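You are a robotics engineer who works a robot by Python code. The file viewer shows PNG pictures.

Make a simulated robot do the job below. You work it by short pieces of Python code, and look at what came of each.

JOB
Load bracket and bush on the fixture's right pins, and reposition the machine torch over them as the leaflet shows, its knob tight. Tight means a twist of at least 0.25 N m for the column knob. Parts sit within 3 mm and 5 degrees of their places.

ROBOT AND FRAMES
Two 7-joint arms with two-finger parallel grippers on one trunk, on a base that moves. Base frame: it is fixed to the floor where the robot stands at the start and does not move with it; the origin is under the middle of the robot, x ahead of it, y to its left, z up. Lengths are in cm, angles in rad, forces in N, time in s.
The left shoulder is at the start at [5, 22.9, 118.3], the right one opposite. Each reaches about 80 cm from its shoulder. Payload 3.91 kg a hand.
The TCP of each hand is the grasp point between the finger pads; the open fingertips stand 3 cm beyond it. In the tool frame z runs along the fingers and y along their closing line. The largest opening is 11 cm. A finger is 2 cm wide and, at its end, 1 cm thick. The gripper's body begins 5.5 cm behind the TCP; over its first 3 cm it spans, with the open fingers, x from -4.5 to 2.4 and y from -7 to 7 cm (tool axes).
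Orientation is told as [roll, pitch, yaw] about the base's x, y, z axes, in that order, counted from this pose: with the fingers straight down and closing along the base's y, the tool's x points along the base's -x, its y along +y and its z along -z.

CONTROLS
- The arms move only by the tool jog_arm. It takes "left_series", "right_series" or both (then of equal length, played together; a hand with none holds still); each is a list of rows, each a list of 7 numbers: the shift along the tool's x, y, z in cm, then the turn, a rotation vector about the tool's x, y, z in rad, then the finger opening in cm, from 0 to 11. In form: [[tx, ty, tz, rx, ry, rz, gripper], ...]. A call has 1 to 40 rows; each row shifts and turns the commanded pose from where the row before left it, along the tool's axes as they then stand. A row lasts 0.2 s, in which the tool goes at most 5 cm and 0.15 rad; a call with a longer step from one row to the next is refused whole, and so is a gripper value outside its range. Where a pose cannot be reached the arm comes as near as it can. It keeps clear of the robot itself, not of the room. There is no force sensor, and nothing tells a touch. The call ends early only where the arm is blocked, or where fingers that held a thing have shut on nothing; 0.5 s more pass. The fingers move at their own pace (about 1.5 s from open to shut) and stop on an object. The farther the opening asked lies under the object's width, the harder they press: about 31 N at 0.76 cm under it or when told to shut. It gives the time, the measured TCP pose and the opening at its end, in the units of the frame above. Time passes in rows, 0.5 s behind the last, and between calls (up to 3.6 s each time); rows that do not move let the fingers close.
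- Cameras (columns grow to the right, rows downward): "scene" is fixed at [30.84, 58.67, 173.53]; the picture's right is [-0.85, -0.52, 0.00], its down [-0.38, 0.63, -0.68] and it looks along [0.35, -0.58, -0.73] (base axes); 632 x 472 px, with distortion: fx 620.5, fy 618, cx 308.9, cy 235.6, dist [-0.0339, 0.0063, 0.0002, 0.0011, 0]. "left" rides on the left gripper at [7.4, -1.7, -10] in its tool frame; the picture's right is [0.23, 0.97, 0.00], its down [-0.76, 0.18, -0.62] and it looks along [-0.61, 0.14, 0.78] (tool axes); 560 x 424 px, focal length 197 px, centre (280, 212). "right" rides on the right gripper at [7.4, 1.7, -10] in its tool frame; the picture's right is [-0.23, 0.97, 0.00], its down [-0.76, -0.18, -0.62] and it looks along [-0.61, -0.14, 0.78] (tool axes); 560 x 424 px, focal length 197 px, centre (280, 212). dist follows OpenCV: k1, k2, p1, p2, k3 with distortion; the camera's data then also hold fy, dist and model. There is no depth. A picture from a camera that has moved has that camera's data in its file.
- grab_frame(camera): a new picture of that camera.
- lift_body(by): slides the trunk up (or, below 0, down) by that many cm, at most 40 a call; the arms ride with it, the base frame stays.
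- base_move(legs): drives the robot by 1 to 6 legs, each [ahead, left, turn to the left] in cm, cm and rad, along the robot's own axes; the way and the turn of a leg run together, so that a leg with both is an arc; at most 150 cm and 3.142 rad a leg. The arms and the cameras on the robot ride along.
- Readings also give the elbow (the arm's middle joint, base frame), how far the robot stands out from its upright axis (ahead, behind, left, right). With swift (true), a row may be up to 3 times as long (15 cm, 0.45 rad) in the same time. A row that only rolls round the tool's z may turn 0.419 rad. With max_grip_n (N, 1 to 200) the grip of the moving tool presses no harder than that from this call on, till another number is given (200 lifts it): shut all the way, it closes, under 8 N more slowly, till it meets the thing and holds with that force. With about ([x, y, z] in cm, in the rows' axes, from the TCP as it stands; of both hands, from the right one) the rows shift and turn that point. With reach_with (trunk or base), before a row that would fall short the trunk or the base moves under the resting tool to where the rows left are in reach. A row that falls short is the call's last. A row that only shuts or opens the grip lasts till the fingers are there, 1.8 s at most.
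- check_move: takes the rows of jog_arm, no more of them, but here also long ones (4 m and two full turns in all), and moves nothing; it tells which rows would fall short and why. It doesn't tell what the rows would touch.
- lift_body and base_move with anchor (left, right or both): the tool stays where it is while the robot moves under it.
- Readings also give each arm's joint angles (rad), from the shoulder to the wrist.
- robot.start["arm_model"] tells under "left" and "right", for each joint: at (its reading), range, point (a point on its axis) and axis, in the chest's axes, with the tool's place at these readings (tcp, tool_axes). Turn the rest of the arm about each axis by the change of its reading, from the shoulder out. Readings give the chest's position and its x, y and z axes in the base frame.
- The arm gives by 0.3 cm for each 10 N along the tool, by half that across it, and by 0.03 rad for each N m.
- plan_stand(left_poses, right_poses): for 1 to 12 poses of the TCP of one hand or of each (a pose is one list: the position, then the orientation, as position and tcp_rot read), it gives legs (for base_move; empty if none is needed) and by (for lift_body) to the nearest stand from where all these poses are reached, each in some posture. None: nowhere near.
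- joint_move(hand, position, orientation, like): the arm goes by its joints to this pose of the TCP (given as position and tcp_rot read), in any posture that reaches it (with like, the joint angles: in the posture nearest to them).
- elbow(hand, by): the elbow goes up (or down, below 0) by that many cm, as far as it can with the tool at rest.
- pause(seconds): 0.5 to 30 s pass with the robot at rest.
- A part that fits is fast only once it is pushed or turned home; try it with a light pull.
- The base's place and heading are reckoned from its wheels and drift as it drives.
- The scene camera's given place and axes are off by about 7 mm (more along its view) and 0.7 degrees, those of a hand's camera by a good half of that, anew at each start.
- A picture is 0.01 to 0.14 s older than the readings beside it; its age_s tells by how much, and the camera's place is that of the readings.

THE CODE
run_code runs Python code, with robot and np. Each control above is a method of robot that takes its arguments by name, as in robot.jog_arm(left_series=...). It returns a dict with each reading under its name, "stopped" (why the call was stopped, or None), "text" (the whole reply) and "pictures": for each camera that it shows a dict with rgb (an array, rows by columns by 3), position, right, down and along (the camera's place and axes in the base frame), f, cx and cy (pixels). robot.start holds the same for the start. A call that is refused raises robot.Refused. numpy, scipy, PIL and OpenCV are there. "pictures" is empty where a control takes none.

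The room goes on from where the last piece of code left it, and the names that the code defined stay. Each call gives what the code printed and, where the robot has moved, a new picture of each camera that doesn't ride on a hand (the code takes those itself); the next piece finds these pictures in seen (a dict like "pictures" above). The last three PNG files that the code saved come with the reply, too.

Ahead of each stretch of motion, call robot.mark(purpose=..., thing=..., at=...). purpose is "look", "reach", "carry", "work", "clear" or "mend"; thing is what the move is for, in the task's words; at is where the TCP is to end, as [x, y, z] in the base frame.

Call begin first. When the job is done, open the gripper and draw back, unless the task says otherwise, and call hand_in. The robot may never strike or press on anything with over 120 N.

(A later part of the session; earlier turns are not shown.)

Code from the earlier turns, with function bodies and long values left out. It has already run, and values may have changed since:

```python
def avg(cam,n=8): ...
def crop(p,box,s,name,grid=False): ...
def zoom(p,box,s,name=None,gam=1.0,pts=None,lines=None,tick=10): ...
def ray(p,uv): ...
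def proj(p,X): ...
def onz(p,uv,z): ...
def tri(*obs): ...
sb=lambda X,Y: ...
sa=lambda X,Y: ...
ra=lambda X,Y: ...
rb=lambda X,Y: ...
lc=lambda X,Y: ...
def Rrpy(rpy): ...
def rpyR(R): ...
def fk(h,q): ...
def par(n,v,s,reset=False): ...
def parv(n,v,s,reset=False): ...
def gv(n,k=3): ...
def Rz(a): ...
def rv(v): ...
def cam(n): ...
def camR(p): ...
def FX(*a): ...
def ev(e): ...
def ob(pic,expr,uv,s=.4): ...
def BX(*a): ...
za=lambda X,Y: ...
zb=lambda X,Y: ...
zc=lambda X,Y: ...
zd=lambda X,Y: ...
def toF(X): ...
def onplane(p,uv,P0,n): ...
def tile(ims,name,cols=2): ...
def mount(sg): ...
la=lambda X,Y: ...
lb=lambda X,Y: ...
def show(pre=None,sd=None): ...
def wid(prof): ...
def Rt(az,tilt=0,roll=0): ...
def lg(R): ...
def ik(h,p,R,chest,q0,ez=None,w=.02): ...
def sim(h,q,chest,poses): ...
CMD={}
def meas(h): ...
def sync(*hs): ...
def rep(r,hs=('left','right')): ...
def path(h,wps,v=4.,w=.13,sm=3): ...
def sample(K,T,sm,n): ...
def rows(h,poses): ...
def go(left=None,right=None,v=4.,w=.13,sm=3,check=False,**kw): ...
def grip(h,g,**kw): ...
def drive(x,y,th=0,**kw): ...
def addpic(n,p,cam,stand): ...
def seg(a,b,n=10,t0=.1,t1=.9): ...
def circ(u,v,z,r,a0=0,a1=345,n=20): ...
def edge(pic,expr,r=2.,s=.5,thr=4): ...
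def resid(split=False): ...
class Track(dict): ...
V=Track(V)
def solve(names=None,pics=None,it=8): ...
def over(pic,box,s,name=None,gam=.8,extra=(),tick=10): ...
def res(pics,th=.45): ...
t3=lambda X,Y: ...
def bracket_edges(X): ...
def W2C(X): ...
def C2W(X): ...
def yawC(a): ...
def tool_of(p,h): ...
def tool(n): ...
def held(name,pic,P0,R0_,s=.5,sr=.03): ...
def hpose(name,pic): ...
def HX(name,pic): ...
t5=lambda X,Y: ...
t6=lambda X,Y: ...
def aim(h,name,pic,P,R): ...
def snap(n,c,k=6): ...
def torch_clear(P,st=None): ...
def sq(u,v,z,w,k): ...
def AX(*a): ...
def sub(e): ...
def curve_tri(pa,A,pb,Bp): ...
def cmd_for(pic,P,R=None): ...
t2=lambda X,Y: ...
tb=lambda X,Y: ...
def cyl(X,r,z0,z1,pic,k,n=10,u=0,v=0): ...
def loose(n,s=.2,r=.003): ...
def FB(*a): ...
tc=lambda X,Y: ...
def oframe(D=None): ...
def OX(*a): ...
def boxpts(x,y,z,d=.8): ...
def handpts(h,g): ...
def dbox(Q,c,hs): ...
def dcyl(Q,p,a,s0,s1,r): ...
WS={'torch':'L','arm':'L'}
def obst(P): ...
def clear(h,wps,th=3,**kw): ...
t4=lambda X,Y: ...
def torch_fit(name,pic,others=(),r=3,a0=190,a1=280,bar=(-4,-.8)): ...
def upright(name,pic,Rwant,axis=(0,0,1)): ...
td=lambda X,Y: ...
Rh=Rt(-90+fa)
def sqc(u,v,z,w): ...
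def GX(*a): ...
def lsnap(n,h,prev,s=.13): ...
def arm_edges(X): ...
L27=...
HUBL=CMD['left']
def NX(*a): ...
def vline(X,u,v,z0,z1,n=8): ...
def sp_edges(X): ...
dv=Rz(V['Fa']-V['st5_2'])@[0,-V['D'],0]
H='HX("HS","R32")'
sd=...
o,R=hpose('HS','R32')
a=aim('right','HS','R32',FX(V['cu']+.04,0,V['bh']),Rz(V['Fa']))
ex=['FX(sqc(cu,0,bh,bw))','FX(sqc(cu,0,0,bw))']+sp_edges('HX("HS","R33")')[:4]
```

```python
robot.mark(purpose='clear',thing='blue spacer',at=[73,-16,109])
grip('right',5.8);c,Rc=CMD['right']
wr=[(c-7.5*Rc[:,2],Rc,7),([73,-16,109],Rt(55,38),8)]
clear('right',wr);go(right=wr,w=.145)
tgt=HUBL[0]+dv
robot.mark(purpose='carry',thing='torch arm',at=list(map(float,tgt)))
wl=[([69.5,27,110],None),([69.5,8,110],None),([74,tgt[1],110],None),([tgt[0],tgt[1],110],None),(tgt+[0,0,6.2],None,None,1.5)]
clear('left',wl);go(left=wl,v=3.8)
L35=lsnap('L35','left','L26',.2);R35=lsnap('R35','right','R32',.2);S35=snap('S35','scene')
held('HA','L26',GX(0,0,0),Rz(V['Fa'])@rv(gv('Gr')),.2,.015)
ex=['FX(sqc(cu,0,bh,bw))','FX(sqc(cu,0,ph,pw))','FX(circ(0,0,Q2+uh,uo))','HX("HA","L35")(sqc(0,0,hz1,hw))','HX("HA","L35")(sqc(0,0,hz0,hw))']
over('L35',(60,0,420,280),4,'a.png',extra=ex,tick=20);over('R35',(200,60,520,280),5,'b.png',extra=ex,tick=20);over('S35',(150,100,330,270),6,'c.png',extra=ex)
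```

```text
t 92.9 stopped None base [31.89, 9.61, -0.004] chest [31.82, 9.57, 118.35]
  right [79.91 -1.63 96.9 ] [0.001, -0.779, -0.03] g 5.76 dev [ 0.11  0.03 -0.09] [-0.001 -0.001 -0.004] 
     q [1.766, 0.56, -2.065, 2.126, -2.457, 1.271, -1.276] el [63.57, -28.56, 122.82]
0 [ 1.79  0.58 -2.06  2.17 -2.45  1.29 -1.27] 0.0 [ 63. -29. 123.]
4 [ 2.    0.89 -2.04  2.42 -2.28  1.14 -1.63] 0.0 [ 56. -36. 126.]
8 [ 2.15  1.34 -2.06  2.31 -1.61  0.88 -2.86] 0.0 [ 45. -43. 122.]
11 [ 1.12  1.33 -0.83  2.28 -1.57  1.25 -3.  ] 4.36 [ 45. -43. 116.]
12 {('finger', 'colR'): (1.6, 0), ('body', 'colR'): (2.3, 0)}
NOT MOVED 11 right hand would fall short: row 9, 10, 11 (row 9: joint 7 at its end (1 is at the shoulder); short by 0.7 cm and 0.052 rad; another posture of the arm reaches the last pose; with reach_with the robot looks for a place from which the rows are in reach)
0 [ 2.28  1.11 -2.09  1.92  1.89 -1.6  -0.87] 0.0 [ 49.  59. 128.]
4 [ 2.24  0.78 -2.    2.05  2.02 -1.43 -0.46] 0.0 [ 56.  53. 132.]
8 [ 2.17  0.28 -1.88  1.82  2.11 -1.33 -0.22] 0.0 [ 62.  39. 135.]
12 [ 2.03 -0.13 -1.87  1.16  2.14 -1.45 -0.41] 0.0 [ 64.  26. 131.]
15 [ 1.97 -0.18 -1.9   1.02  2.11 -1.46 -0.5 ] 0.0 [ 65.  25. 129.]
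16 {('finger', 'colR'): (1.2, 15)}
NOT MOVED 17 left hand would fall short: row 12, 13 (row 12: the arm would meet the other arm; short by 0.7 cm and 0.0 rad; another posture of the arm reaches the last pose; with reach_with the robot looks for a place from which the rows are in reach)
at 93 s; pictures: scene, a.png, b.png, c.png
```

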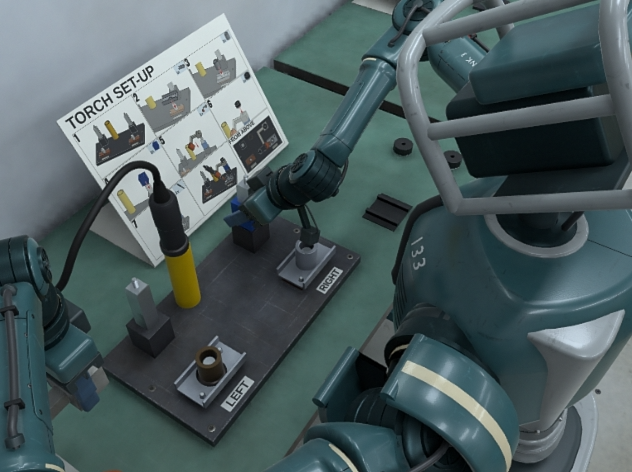

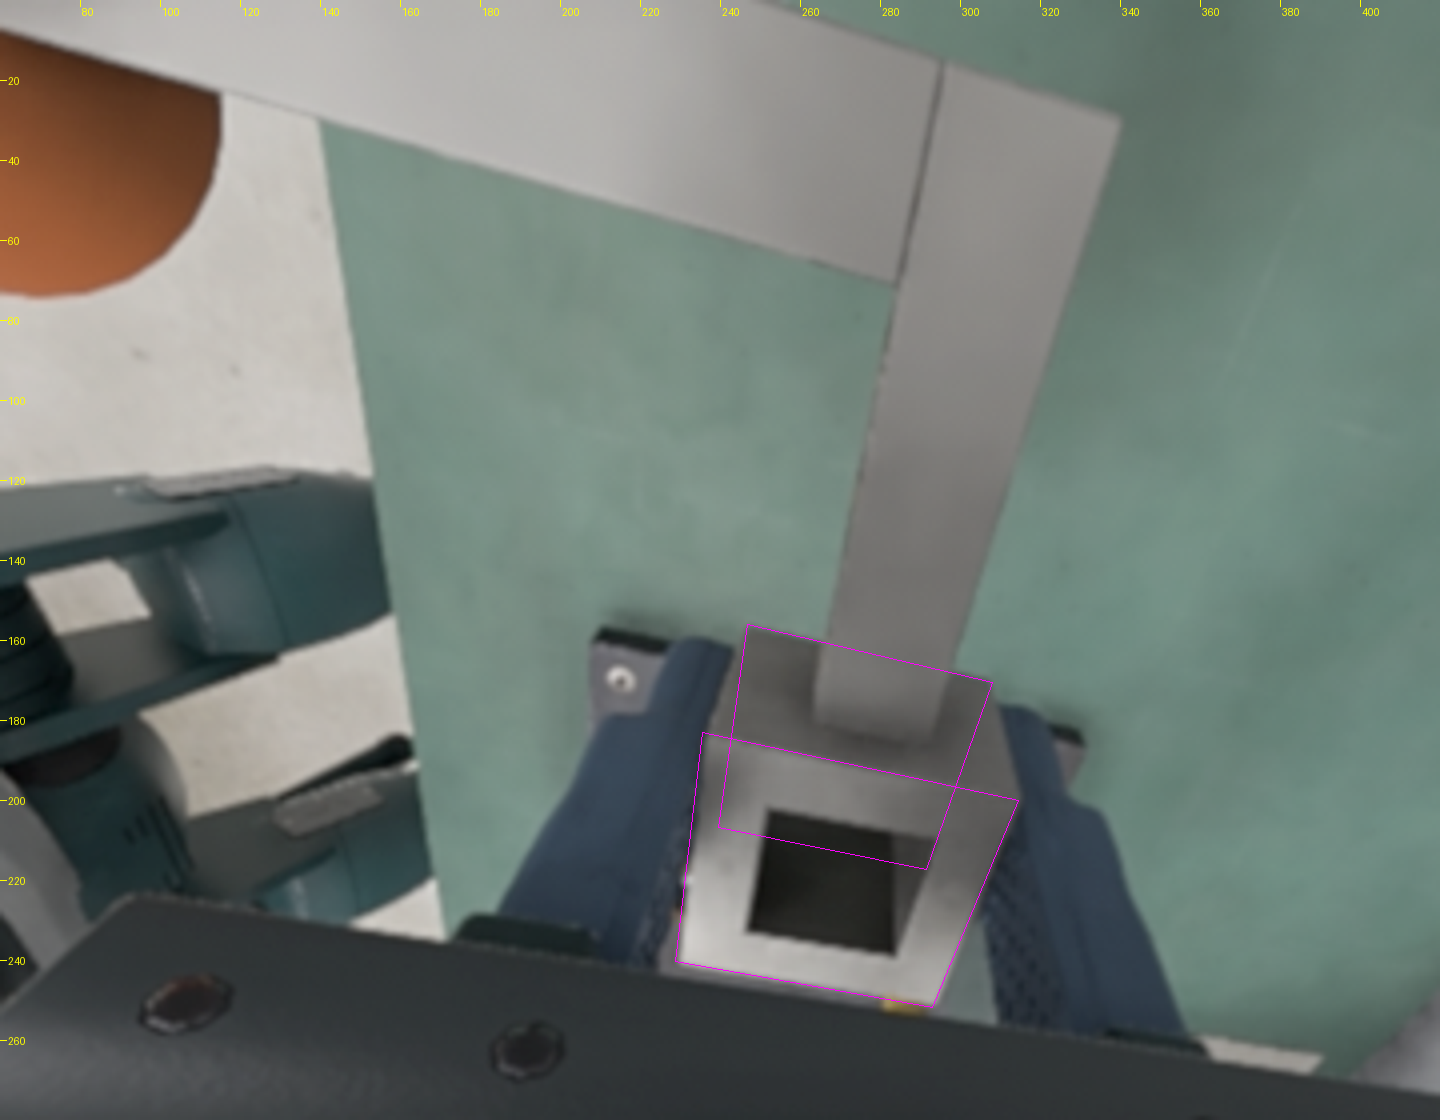

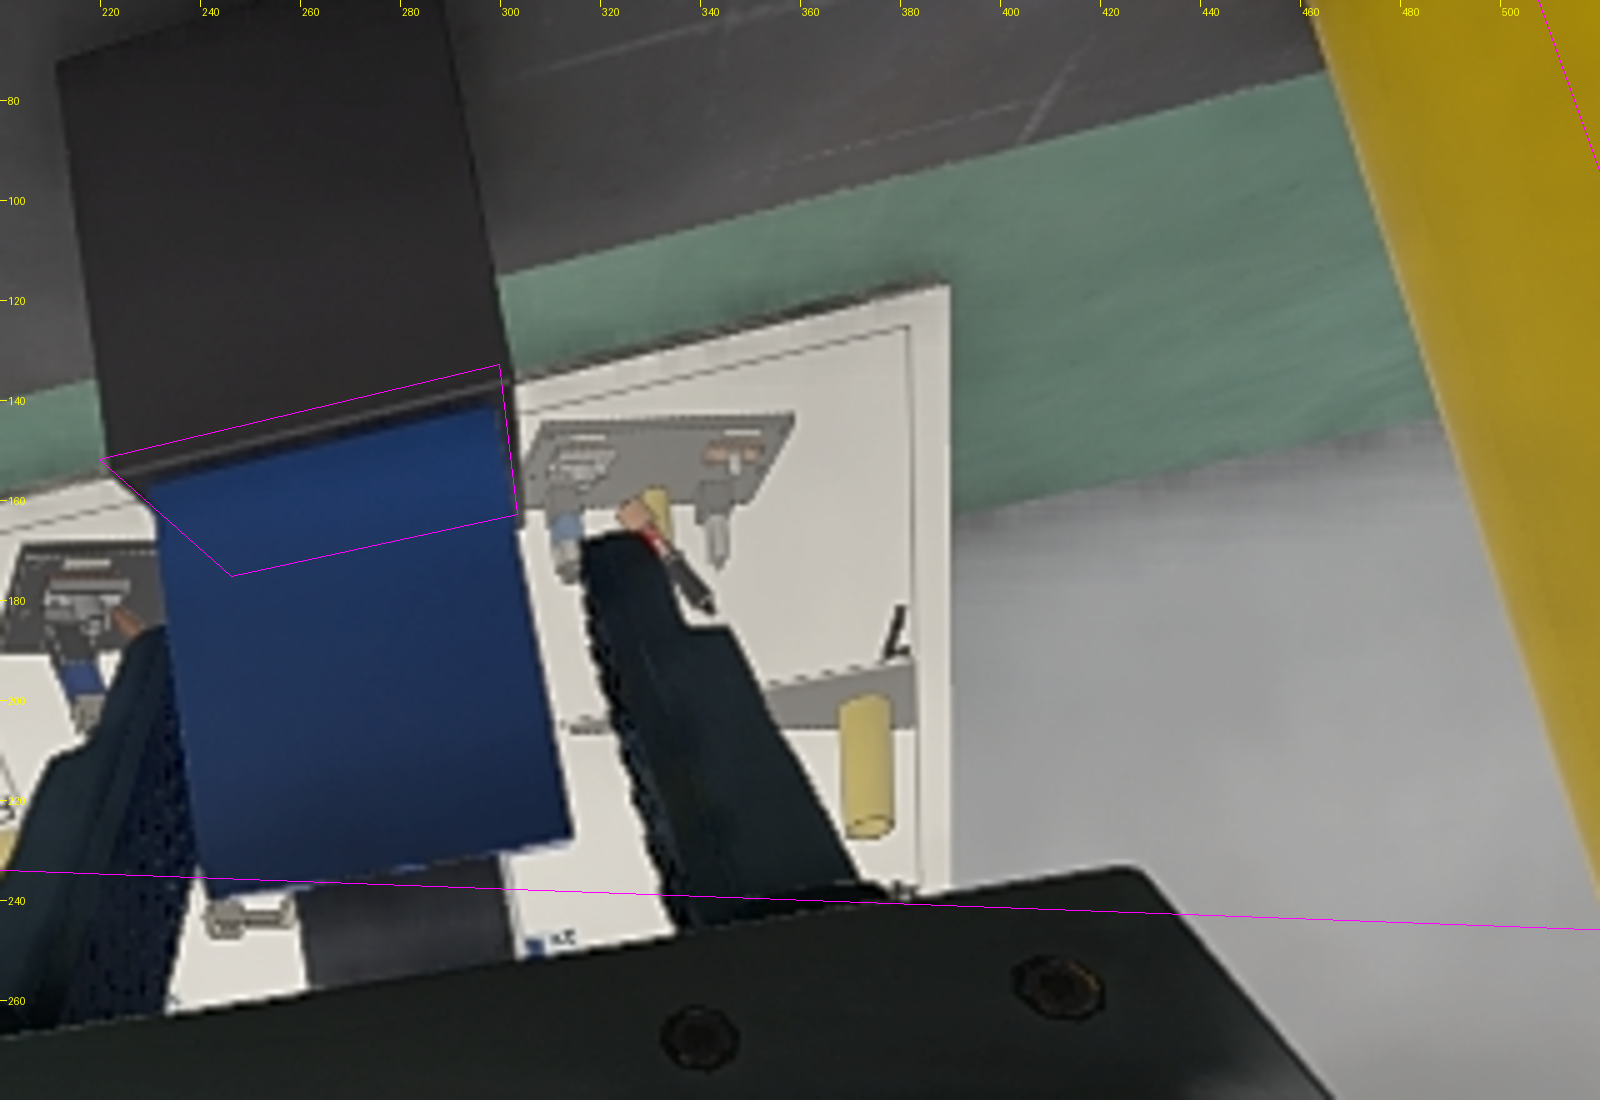

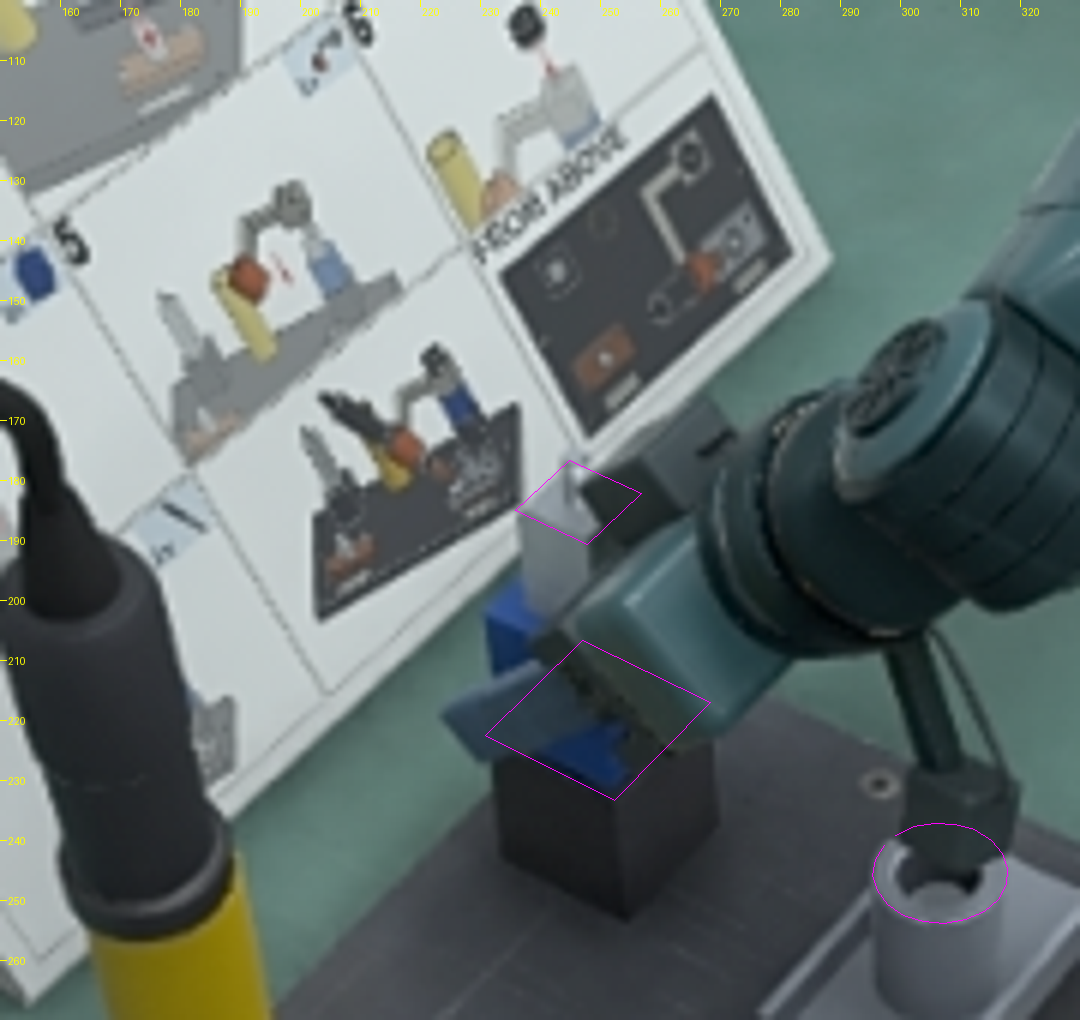

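```python
_go=go
def go(*a,**k):
    ok=_go(*a,**k)
    if not ok and not k.get('check'): raise RuntimeError('move not completed')
robot.mark(purpose='clear',thing='blue spacer',at=[72,-15.5,108.5])
wr=[(c-7.5*Rc[:,2],Rc,7),([72,-15.5,108.5],Rt(40,38),11)]
go(right=wr,w=.145)
robot.mark(purpose='carry',thing='torch arm',at=list(map(float,tgt)))
wl=[([69.5,27,110],None),([69.5,9,110],None),([75,tgt[1]+.5,110],None),([tgt[0],tgt[1],110],None),(tgt+[0,0,6.2],None,None,1.5)]
clear('left',wl,th=4);go(left=wl,v=3.8)
L35=lsnap('L35','left','L26',.2);R35=lsnap('R35','right','R32',.2);S35=snap('S35','scene')
over('L35',(60,0,420,280),4,'a.png',extra=ex,tick=20);over('R35',(200,60,520,280),5,'b.png',extra=ex,tick=20);over('S35',(150,100,330,270),6,'c.png',extra=ex)
```

```text
t 95.0 stopped None base [31.88, 9.61, -0.004] chest [31.81, 9.57, 118.35]
  right [ 71.87 -15.36 108.54] [0.001, -0.668, 0.693] g 10.8 dev [-0.13  0.14  0.04] [ 0.004 -0.003 -0.005] 
     q [2.213, 1.449, -2.044, 2.309, -1.515, 0.984, -2.962] el [41.6, -44.15, 120.92]
0 [ 2.28  1.11 -2.09  1.91  1.89 -1.6  -0.87] 0.0 [ 49.  59. 128.]
4 [ 2.25  0.79 -2.    2.05  2.02 -1.44 -0.47] 0.0 [ 55.  53. 132.]
8 [ 2.17  0.3  -1.89  1.83  2.11 -1.34 -0.23] 0.0 [ 62.  40. 135.]
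12 [ 2.03 -0.12 -1.87  1.17  2.13 -1.45 -0.42] 0.0 [ 64.  27. 131.]
15 [ 1.97 -0.18 -1.9   1.02  2.11 -1.46 -0.5 ] 0.0 [ 65.  25. 129.]
16 {('finger', 'colR'): (1.2, 15), ('cam', 'lead'): (3.9, 14)}
t 99.4 stopped None base [31.88, 9.61, -0.004] chest [31.82, 9.55, 118.4]
  left [ 79.84  -0.66 108.18] [0.0, -0.004, -1.599] g 4.5 dev [-0.2   0.13  0.05] [-0.004  0.002  0.002] 
     q [1.967, -0.161, -1.901, 1.037, 2.112, -1.454, -0.496] el [65.04, 25.34, 129.43]
at 99 s; pictures: scene, a.png, b.png, c.png
```

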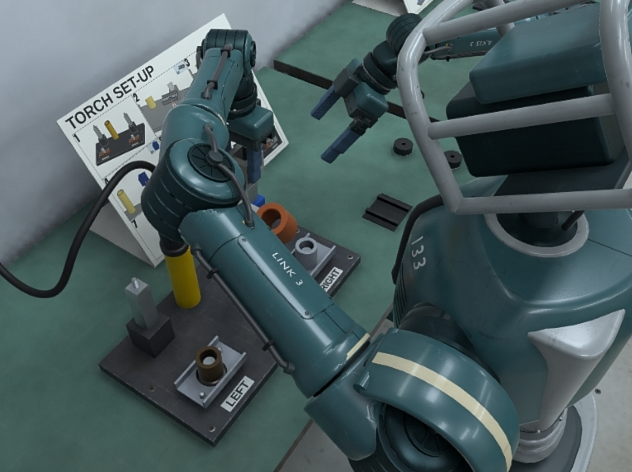

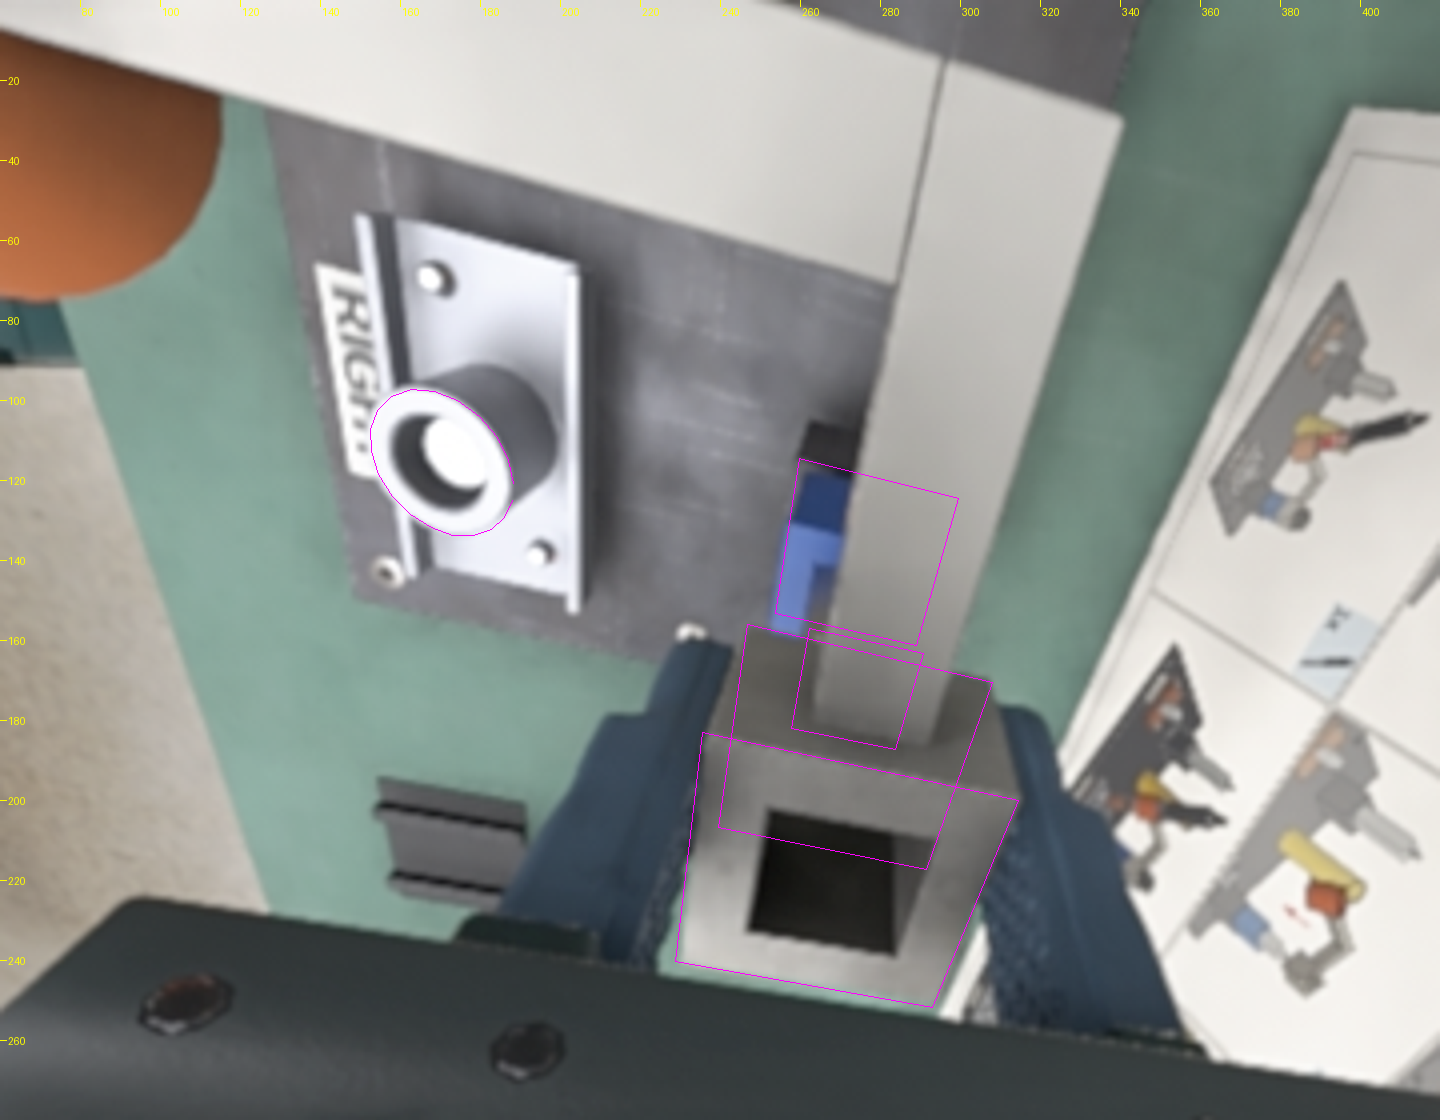

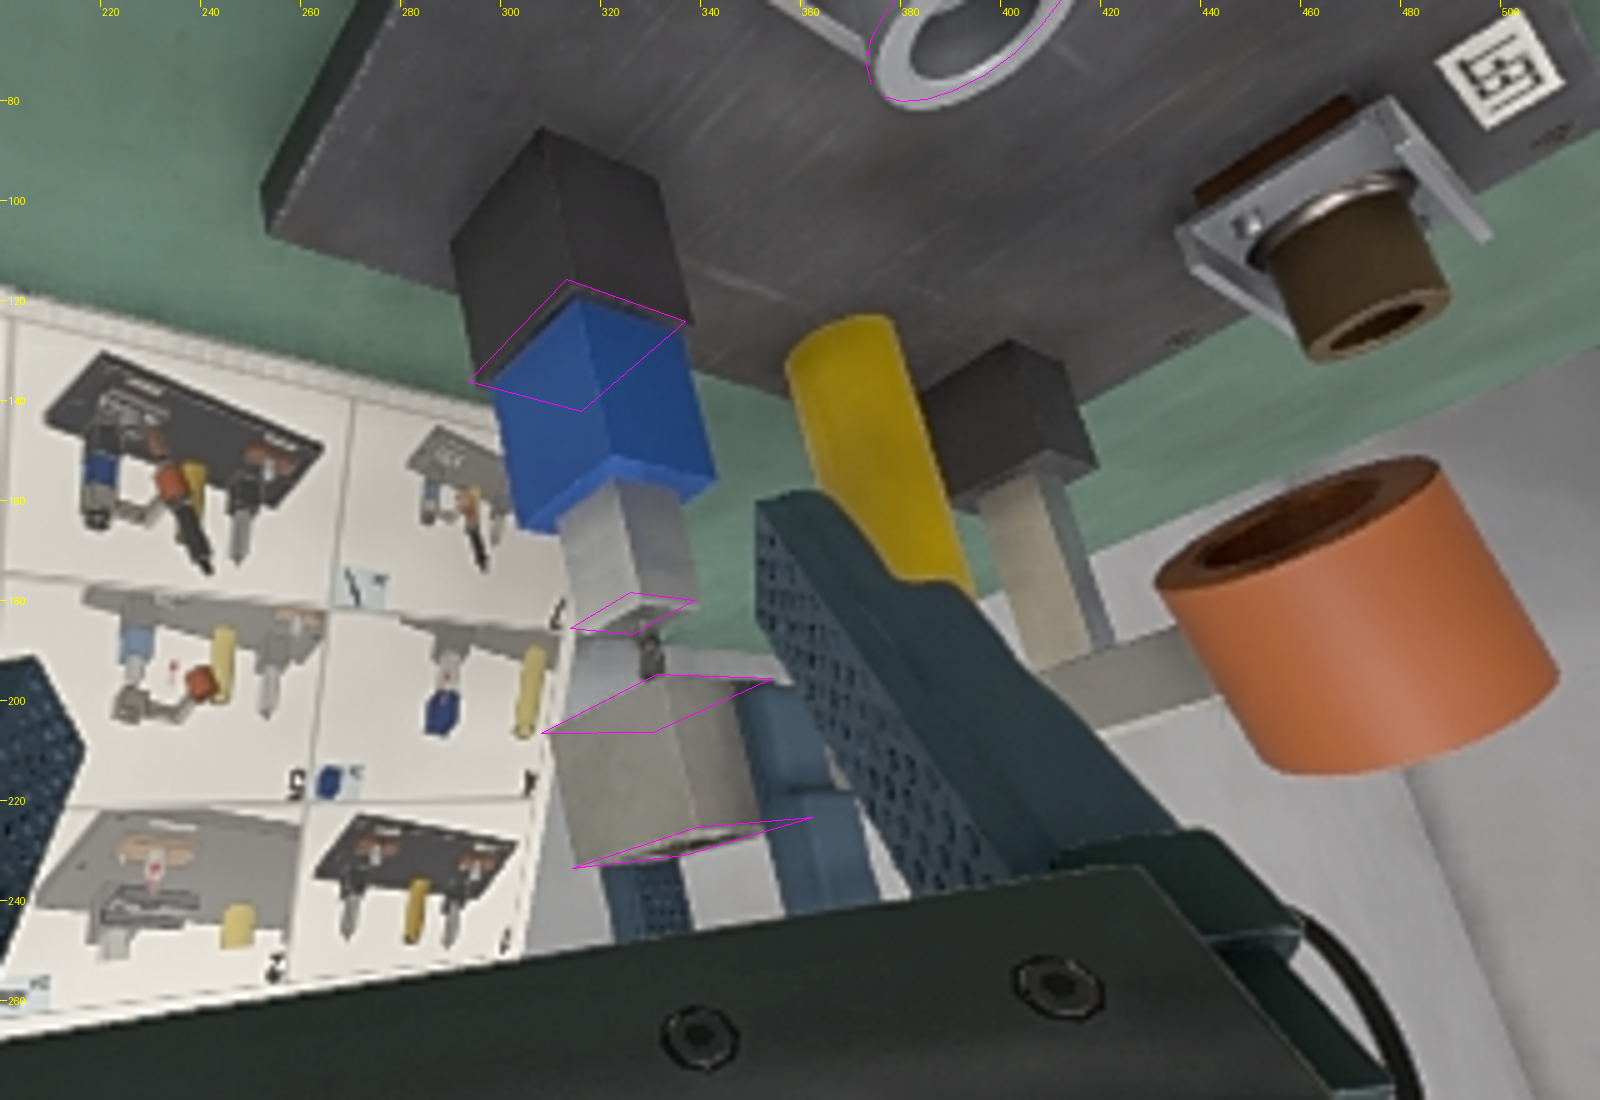

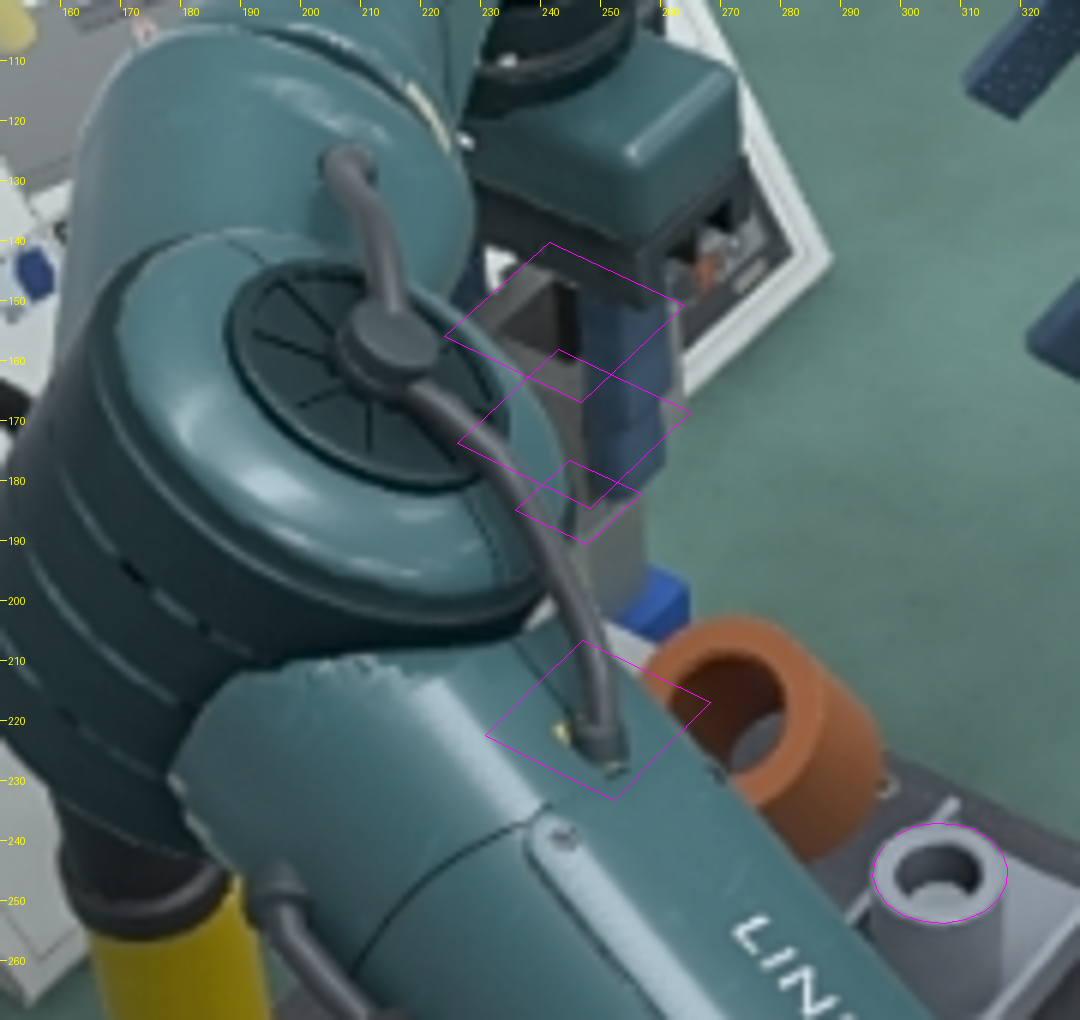

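```python
te=lambda X,Y:(60+X/4,Y/4);tf=lambda X,Y:(200+X/5,60+Y/5)
for e,uv in [('FX(pbu,pbv,sph)',(537,553)),('FX(pau,pav,sph)',(430,277)),('FX(u0+si,v0+si,0.1)',(387,572))]: ob('L35',e,te(*uv),.5)
for e,uv in [('FX(cu-bw,-bw,0)',(543,126)),('FX(cu+bw,-bw,0)',(449,243)),('FX(cu-bw,bw,0)',(659,179)),('FX(u1,v0,0)',(268,236))]: ob('R35',e,tf(*uv),.6)
held('HA','L26',FX(V['cu'],V['D'],12.5),Rz(V['Fa']),.05,.006)
def HA(pic): X=HX('HA',pic);return lambda *a:X(np.array(a,float).reshape(-1,3).squeeze()-[0,0,12.5])
solve(['L35','R35']);H='HA("L35")'
for k in range(3):
    for e in ['FX(circ(0,0,Q2+uh,uo,-70,170))','FB(seg([bru,-brv,brh],[bru,brv,brh]))','FB(seg([-2.3,brv,0],[2.3,brv,0]))','FX(seg([u0,v0,0],[u0,8,0]))','FX(seg([u0,v0,0],[4,v0,0]))','FX(seg([u1,9,0],[u1,11,0],4))']: edge('L35',e,1.5)
    for e in [vline('FX','cu-pw','pw',11,13.8),vline('FX','cu-pw','-pw',11,13.8),vline('FX','cu-bw','bw',0,'bh'),vline('FX','cu+bw','-bw',0,'bh'),'cyl(FX,rst,14.8,15.8,"R35",1,4,cu,0)','cyl(FX,rst,14.8,15.8,"R35",-1,4,cu,0)','FX(circ(0,0,Q2+uh,uo,-30,140))','cyl(FX,yo,1,11,"R35",1,8,yu,yv)','cyl(FX,yo,1,7,"R35",-1,8,yu,yv)',
              vline(H,'hw','-hw','hz0','hz1'),vline(H,'-hw','-hw','hz0','hz1'),f'{H}(sq(0,0,hz0,hw,3))',f'{H}(seg([-hw,-hw,hz0],[-hw,0,hz0],5))']: edge('R35',e,2 if k==0 else 1.3,.4)
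    sd=solve(['L35','R35','HA'])
show(['L35','R35','HA'],sd);res(['L35','R35'])
o,R=hpose('HA','L35');print(toF(o)-[V['cu'],0,0],lg(R@Rz(V['Fa']).T));t,Rt_=tool('L35');print(toF(t+3*Rt_[:,2])-[V['cu'],0,0],lg(Rt_@Rh.T))
over('R35',(280,80,380,250),7,'a.png')
```

```text
L35_t0=0.203(0.052)  L35_t1=-0.018(0.054)  L35_t2=-0.049(0.053)  L35_r0=0.002(0.002)  L35_r1=-0.002(0.002)  L35_r2=0.000(0.002)  R35_t0=-0.044(0.047)  R35_t1=-0.136(0.051)  R35_t2=-0.099(0.065)  R35_r0=0.001(0.002)  R35_r1=-0.001(0.001)  R35_r2=0.002(0.001)  HA_t0=-1.121(0.042)  HA_t1=0.002(0.041)  HA_t2=1.620(0.043)  HA_r0=-0.001(0.006)  HA_r1=-0.001(0.005)  HA_r2=0.001(0.005)
L35 FX(circ(0,0,Q2+uh,uo,-70,170)) 18 0.37 0.4
L35 FX(seg([u0,v0,0],[u0,8,0])) 9 -0.26 0.57
R35 cyl(FX,rst,14.8,15.8,"R35",1,4,cu,0) 4 0.63 0.4
[-0.074 -0.08  18.601] [-0.004  0.001 -0.004]
[-0.079  1.038 17.218] [-0.002  0.003 -0.001]
at 99 s; pictures: a.png
```

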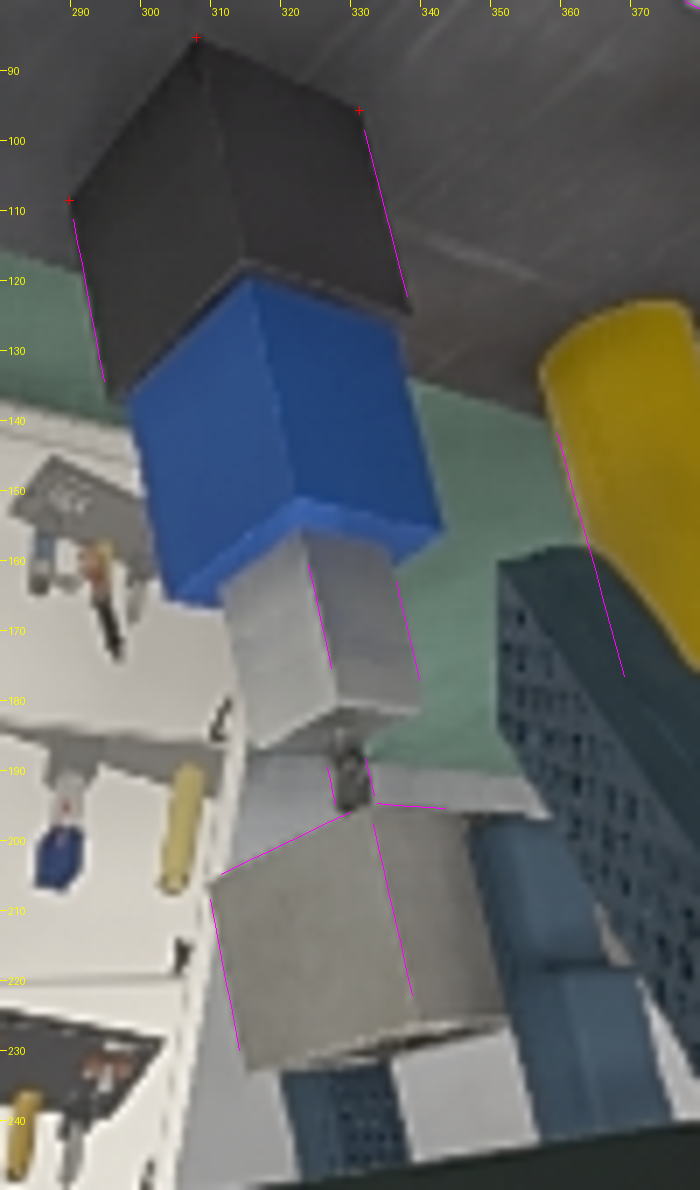

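```python
a=aim('left','HA','L35',FX(V['cu'],0,12.5),Rz(V['Fa']));print(a[0],rpyR(a[1]))
go(left=[(a[0]+[0,0,4.8],a[1]),(a[0]+[0,0,2.6],a[1])],v=.8)
L36=lsnap('L36','left','L35',.12);R36=lsnap('R36','right','R35',.1)
d=np.dstack([L35['rgb'][...,1],L36['rgb'][...,1],L36['rgb'][...,1]])
ex=['FX(sqc(cu,0,bh,bw))','FX(sqc(cu,0,hz0+2.6,hw))','FX(sqc(cu,0,hz1+2.6,hw))']
tile([zoom({'rgb':d},(60,0,400,280),3,tick=20),over('R36',(280,100,380,240),6,extra=ex)],'a.png')
```

```text
[ 80.107  -0.715 102.034] [ 0.002  0.004 -1.597]
t 101.1 stopped None base [31.88, 9.61, -0.004] chest [31.81, 9.55, 118.4]
  left [ 80.03  -0.67 104.73] [-0.003, 0.002, -1.599] g 4.5 dev [-0.08  0.04  0.1 ] [-0.002  0.005 -0.002] 
     q [1.909, -0.161, -1.922, 1.065, 2.065, -1.401, -0.475] el [65.48, 25.61, 127.61]
at 101 s; pictures: scene
```

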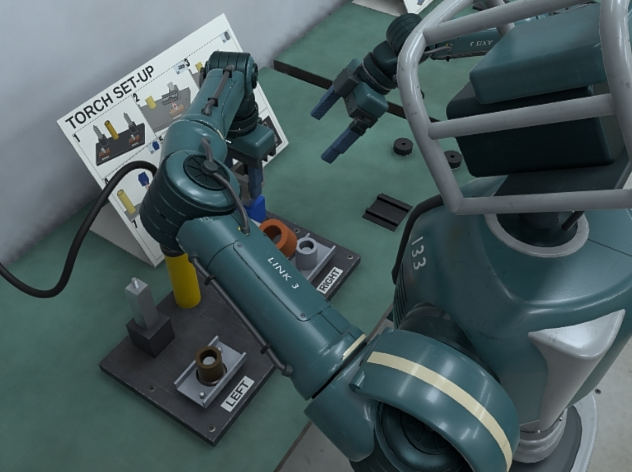

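View /workdir/runs/start0/a.png

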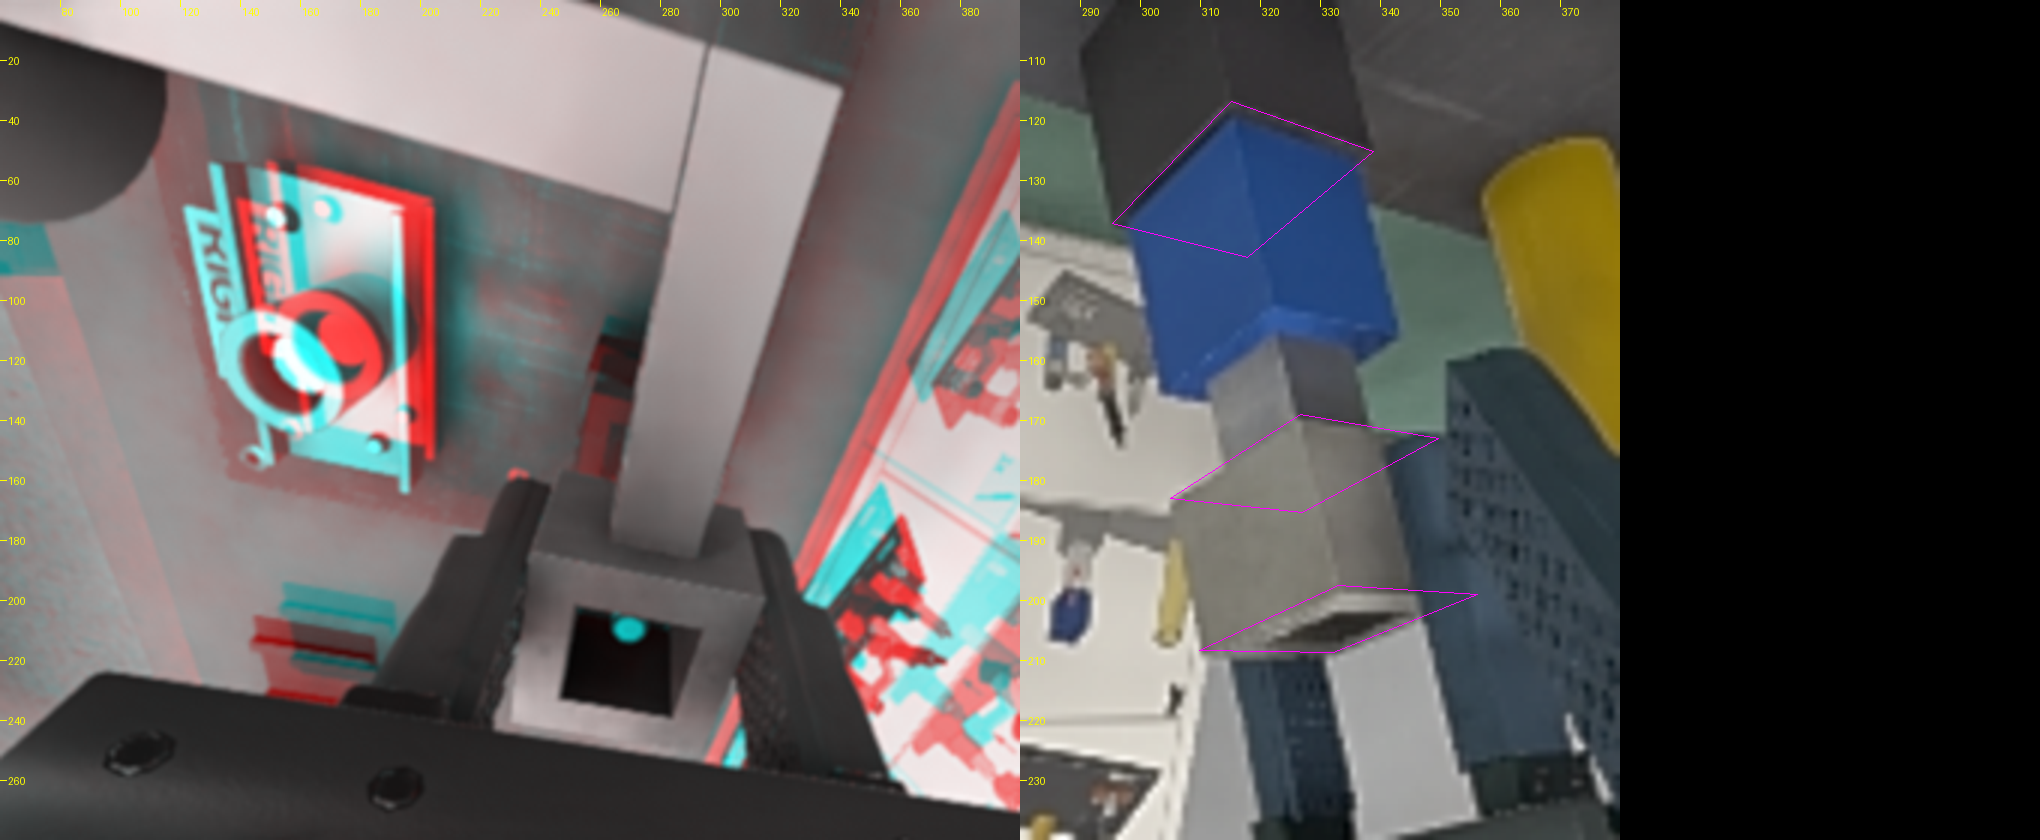

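```python
go(left=[(a[0]+[0,0,-.3],a[1])],v=.9)
L37=lsnap('L37','left','L35',.12);R37=lsnap('R37','right','R35',.1)
d=np.dstack([L27['rgb'][...,1],L37['rgb'][...,1],L37['rgb'][...,1]])
ex=['FX(sqc(cu,0,bh,bw))','FX(sqc(cu,0,hz0,hw))','FX(sqc(cu,0,hz1,hw))']
tile([zoom({'rgb':d},(80,0,360,280),3,tick=20),over('R37',(280,100,380,240),6,extra=ex)],'b.png')
```

```text
t 102.6 stopped None base [31.89, 9.61, -0.004] chest [31.7, 9.42, 118.48]
  left [ 80.02  -0.7  102.01] [-0.001, 0.004, -1.599] g 4.5 dev [-0.09  0.01  0.28] [ 0.     0.003 -0.002] 
     q [1.874, -0.166, -1.965, 1.082, 2.056, -1.346, -0.468] el [66.17, 25.17, 126.76]
at 103 s; pictures: scene, b.png
```

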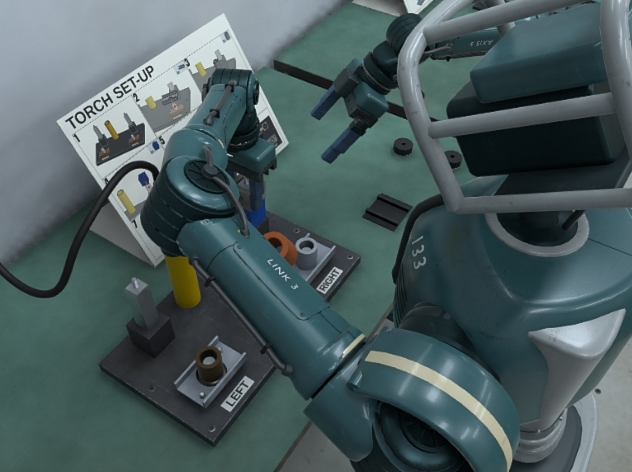

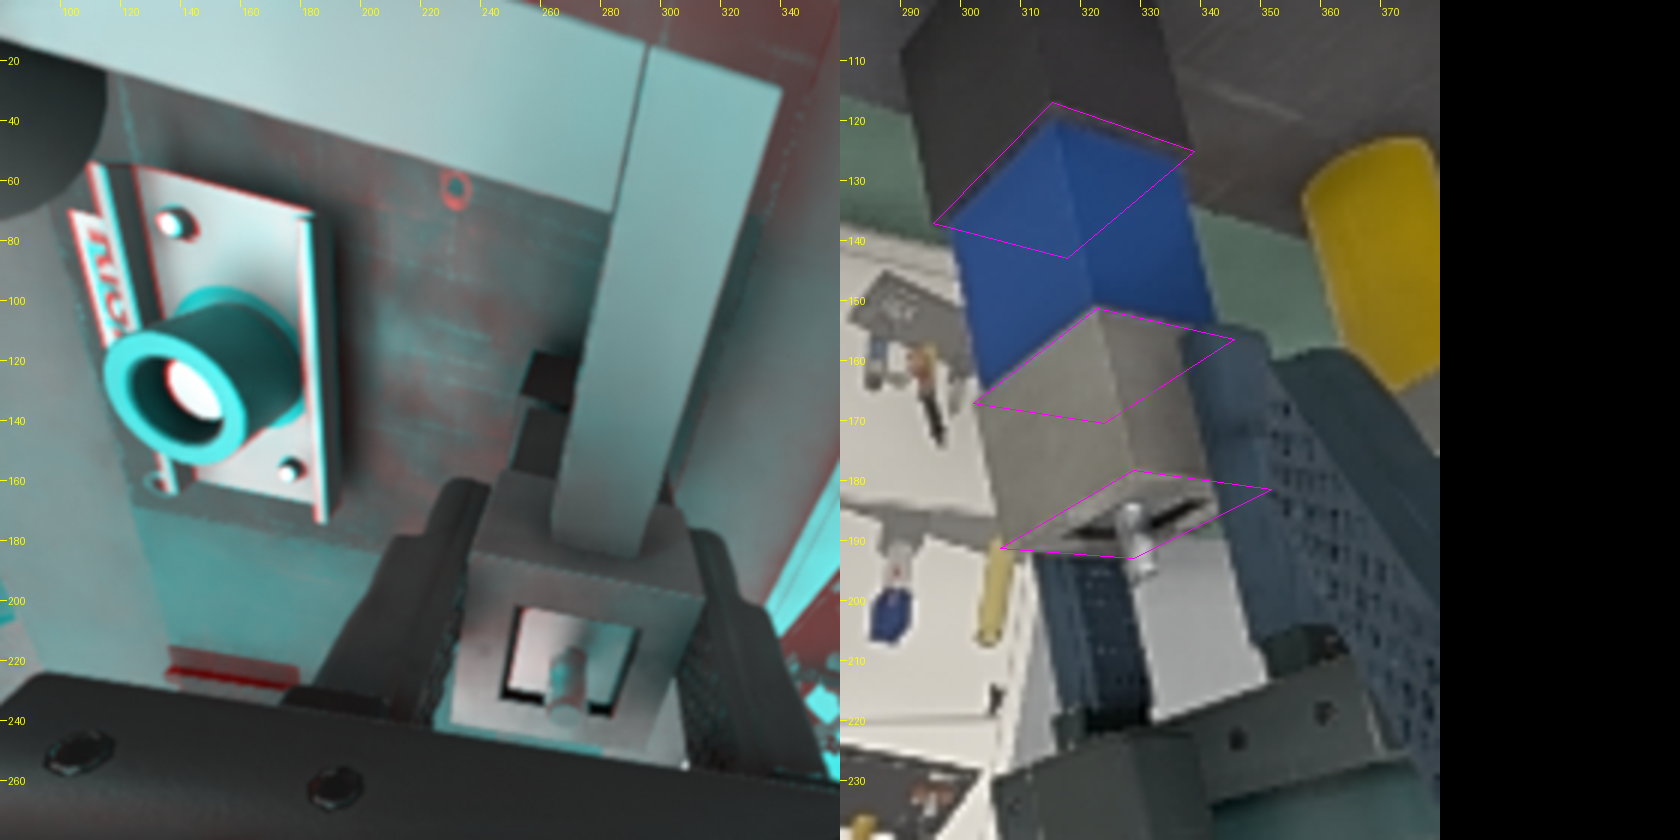

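```python
WS['arm']='R'
robot.mark(purpose='clear',thing='torch arm',at=[62,44,108])
go(left=[(a[0]+[0,0,-.1],None,6.2)],sm=3) if False else grip('left',6.4)
c=CMD['left'][0]
wl=[(c+[0,0,8.5],None,None,3),([70,5,112],None),([67,26,111],None),([62,44,108],Rt(-72,35),9)]
clear('left',wl);k2=W2C([V['K20'],V['K21'],V['kz']]);print(k2)
go(left=wl,v=4.3)
robot.mark(purpose='reach',thing='column knob',at=[k2[0],k2[1],89.6])
wr=[([k2[0],k2[1],96],Rt(-25),7)];clear('right',wr)
go(right=wr,w=.145)
R38=lsnap('R38','right','R35',.2);L38=lsnap('L38','left','L35',.2);S38=snap('S38','scene')
par('kr',2.2,.3);par('khr',.42,.2)
over('R38',(0,0,560,300),3,'a.png',gam=.6,extra=['circ(K20,K21,kz,kr)','circ(K10,K11,kz,kr)'],tick=20);zoom(L38,(100,0,460,300),3,'b.png',tick=20)
```

```text
t 103.4 stopped None base [31.88, 9.61, -0.004] chest [31.69, 9.45, 118.47]
  left [ 80.02  -0.46 101.81] [0.002, 0.005, -1.596] g 6.38 dev [-0.09  0.25  0.08] [0.001 0.    0.001] 
     q [1.874, -0.161, -1.967, 1.091, 2.053, -1.34, -0.457] el [66.11, 25.63, 126.84]
0 [ 1.88 -0.18 -1.96  1.06  2.06 -1.36 -0.47] 0.0 [ 66.  25. 127.]
4 [ 2.06 -0.06 -1.87  1.25  2.14 -1.45 -0.39] 0.0 [ 64.  29. 132.]
8 [ 2.2   0.36 -1.87  1.87  2.13 -1.37 -0.24] 0.0 [ 61.  41. 136.]
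12 [ 2.28  0.92 -1.97  2.18  2.03 -1.43 -0.4 ] 0.0 [ 53.  56. 131.]
16 [ 2.3   1.72 -1.98  2.25  2.01 -1.48 -0.71] 0.0 [ 35.  63. 116.]
18 [ 2.3   1.87 -1.97  2.19  2.05 -1.52 -0.82] 0.0 [ 32.  63. 113.]
19 {('finger', 'colR'): (1.9, 0), ('finger', 'hub'): (0.9, 1), ('finger', 'arm'): (2.3, 0), ('cam', 'torch'): (2.8, 0)}
[ 68.531 -41.704  87.998]
t 107.6 stopped None base [31.88, 9.61, -0.004] chest [31.7, 9.45, 118.47]
  left [ 61.93  44.11 107.9 ] [0.003, -0.61, -1.261] g 8.88 dev [-0.07  0.11 -0.1 ] [ 0.002 -0.002 -0.003] 
     q [2.332, 1.892, -1.99, 2.197, 2.035, -1.545, -0.813] el [31.53, 62.27, 112.41]
0 [ 2.21  1.46 -2.05  2.3  -1.52  1.01 -2.95] 0.0 [ 41. -44. 121.]
4 [ 2.18  1.6  -2.08  2.19 -1.58  1.25 -2.77] 0.0 [ 38. -44. 118.]
8 [ 2.12  1.61 -2.14  1.92 -1.61  1.42 -2.61] 0.0 [ 38. -44. 118.]
11 [ 2.07  1.57 -2.18  1.73 -1.59  1.46 -2.55] 0.0 [ 39. -44. 118.]
12 {}
t 110.2 stopped None base [31.88, 9.61, -0.004] chest [31.7, 9.45, 118.47]
  right [ 68.81 -41.67  95.91] [0.001, 0.005, -0.433] g 7.15 dev [ 0.28  0.03 -0.09] [0.003 0.004 0.003] 
     q [1.937, 1.557, -2.053, 1.723, -1.581, 1.459, -2.548] el [38.78, -44.5, 118.29]
at 110 s; pictures: scene, a.png, b.png
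```

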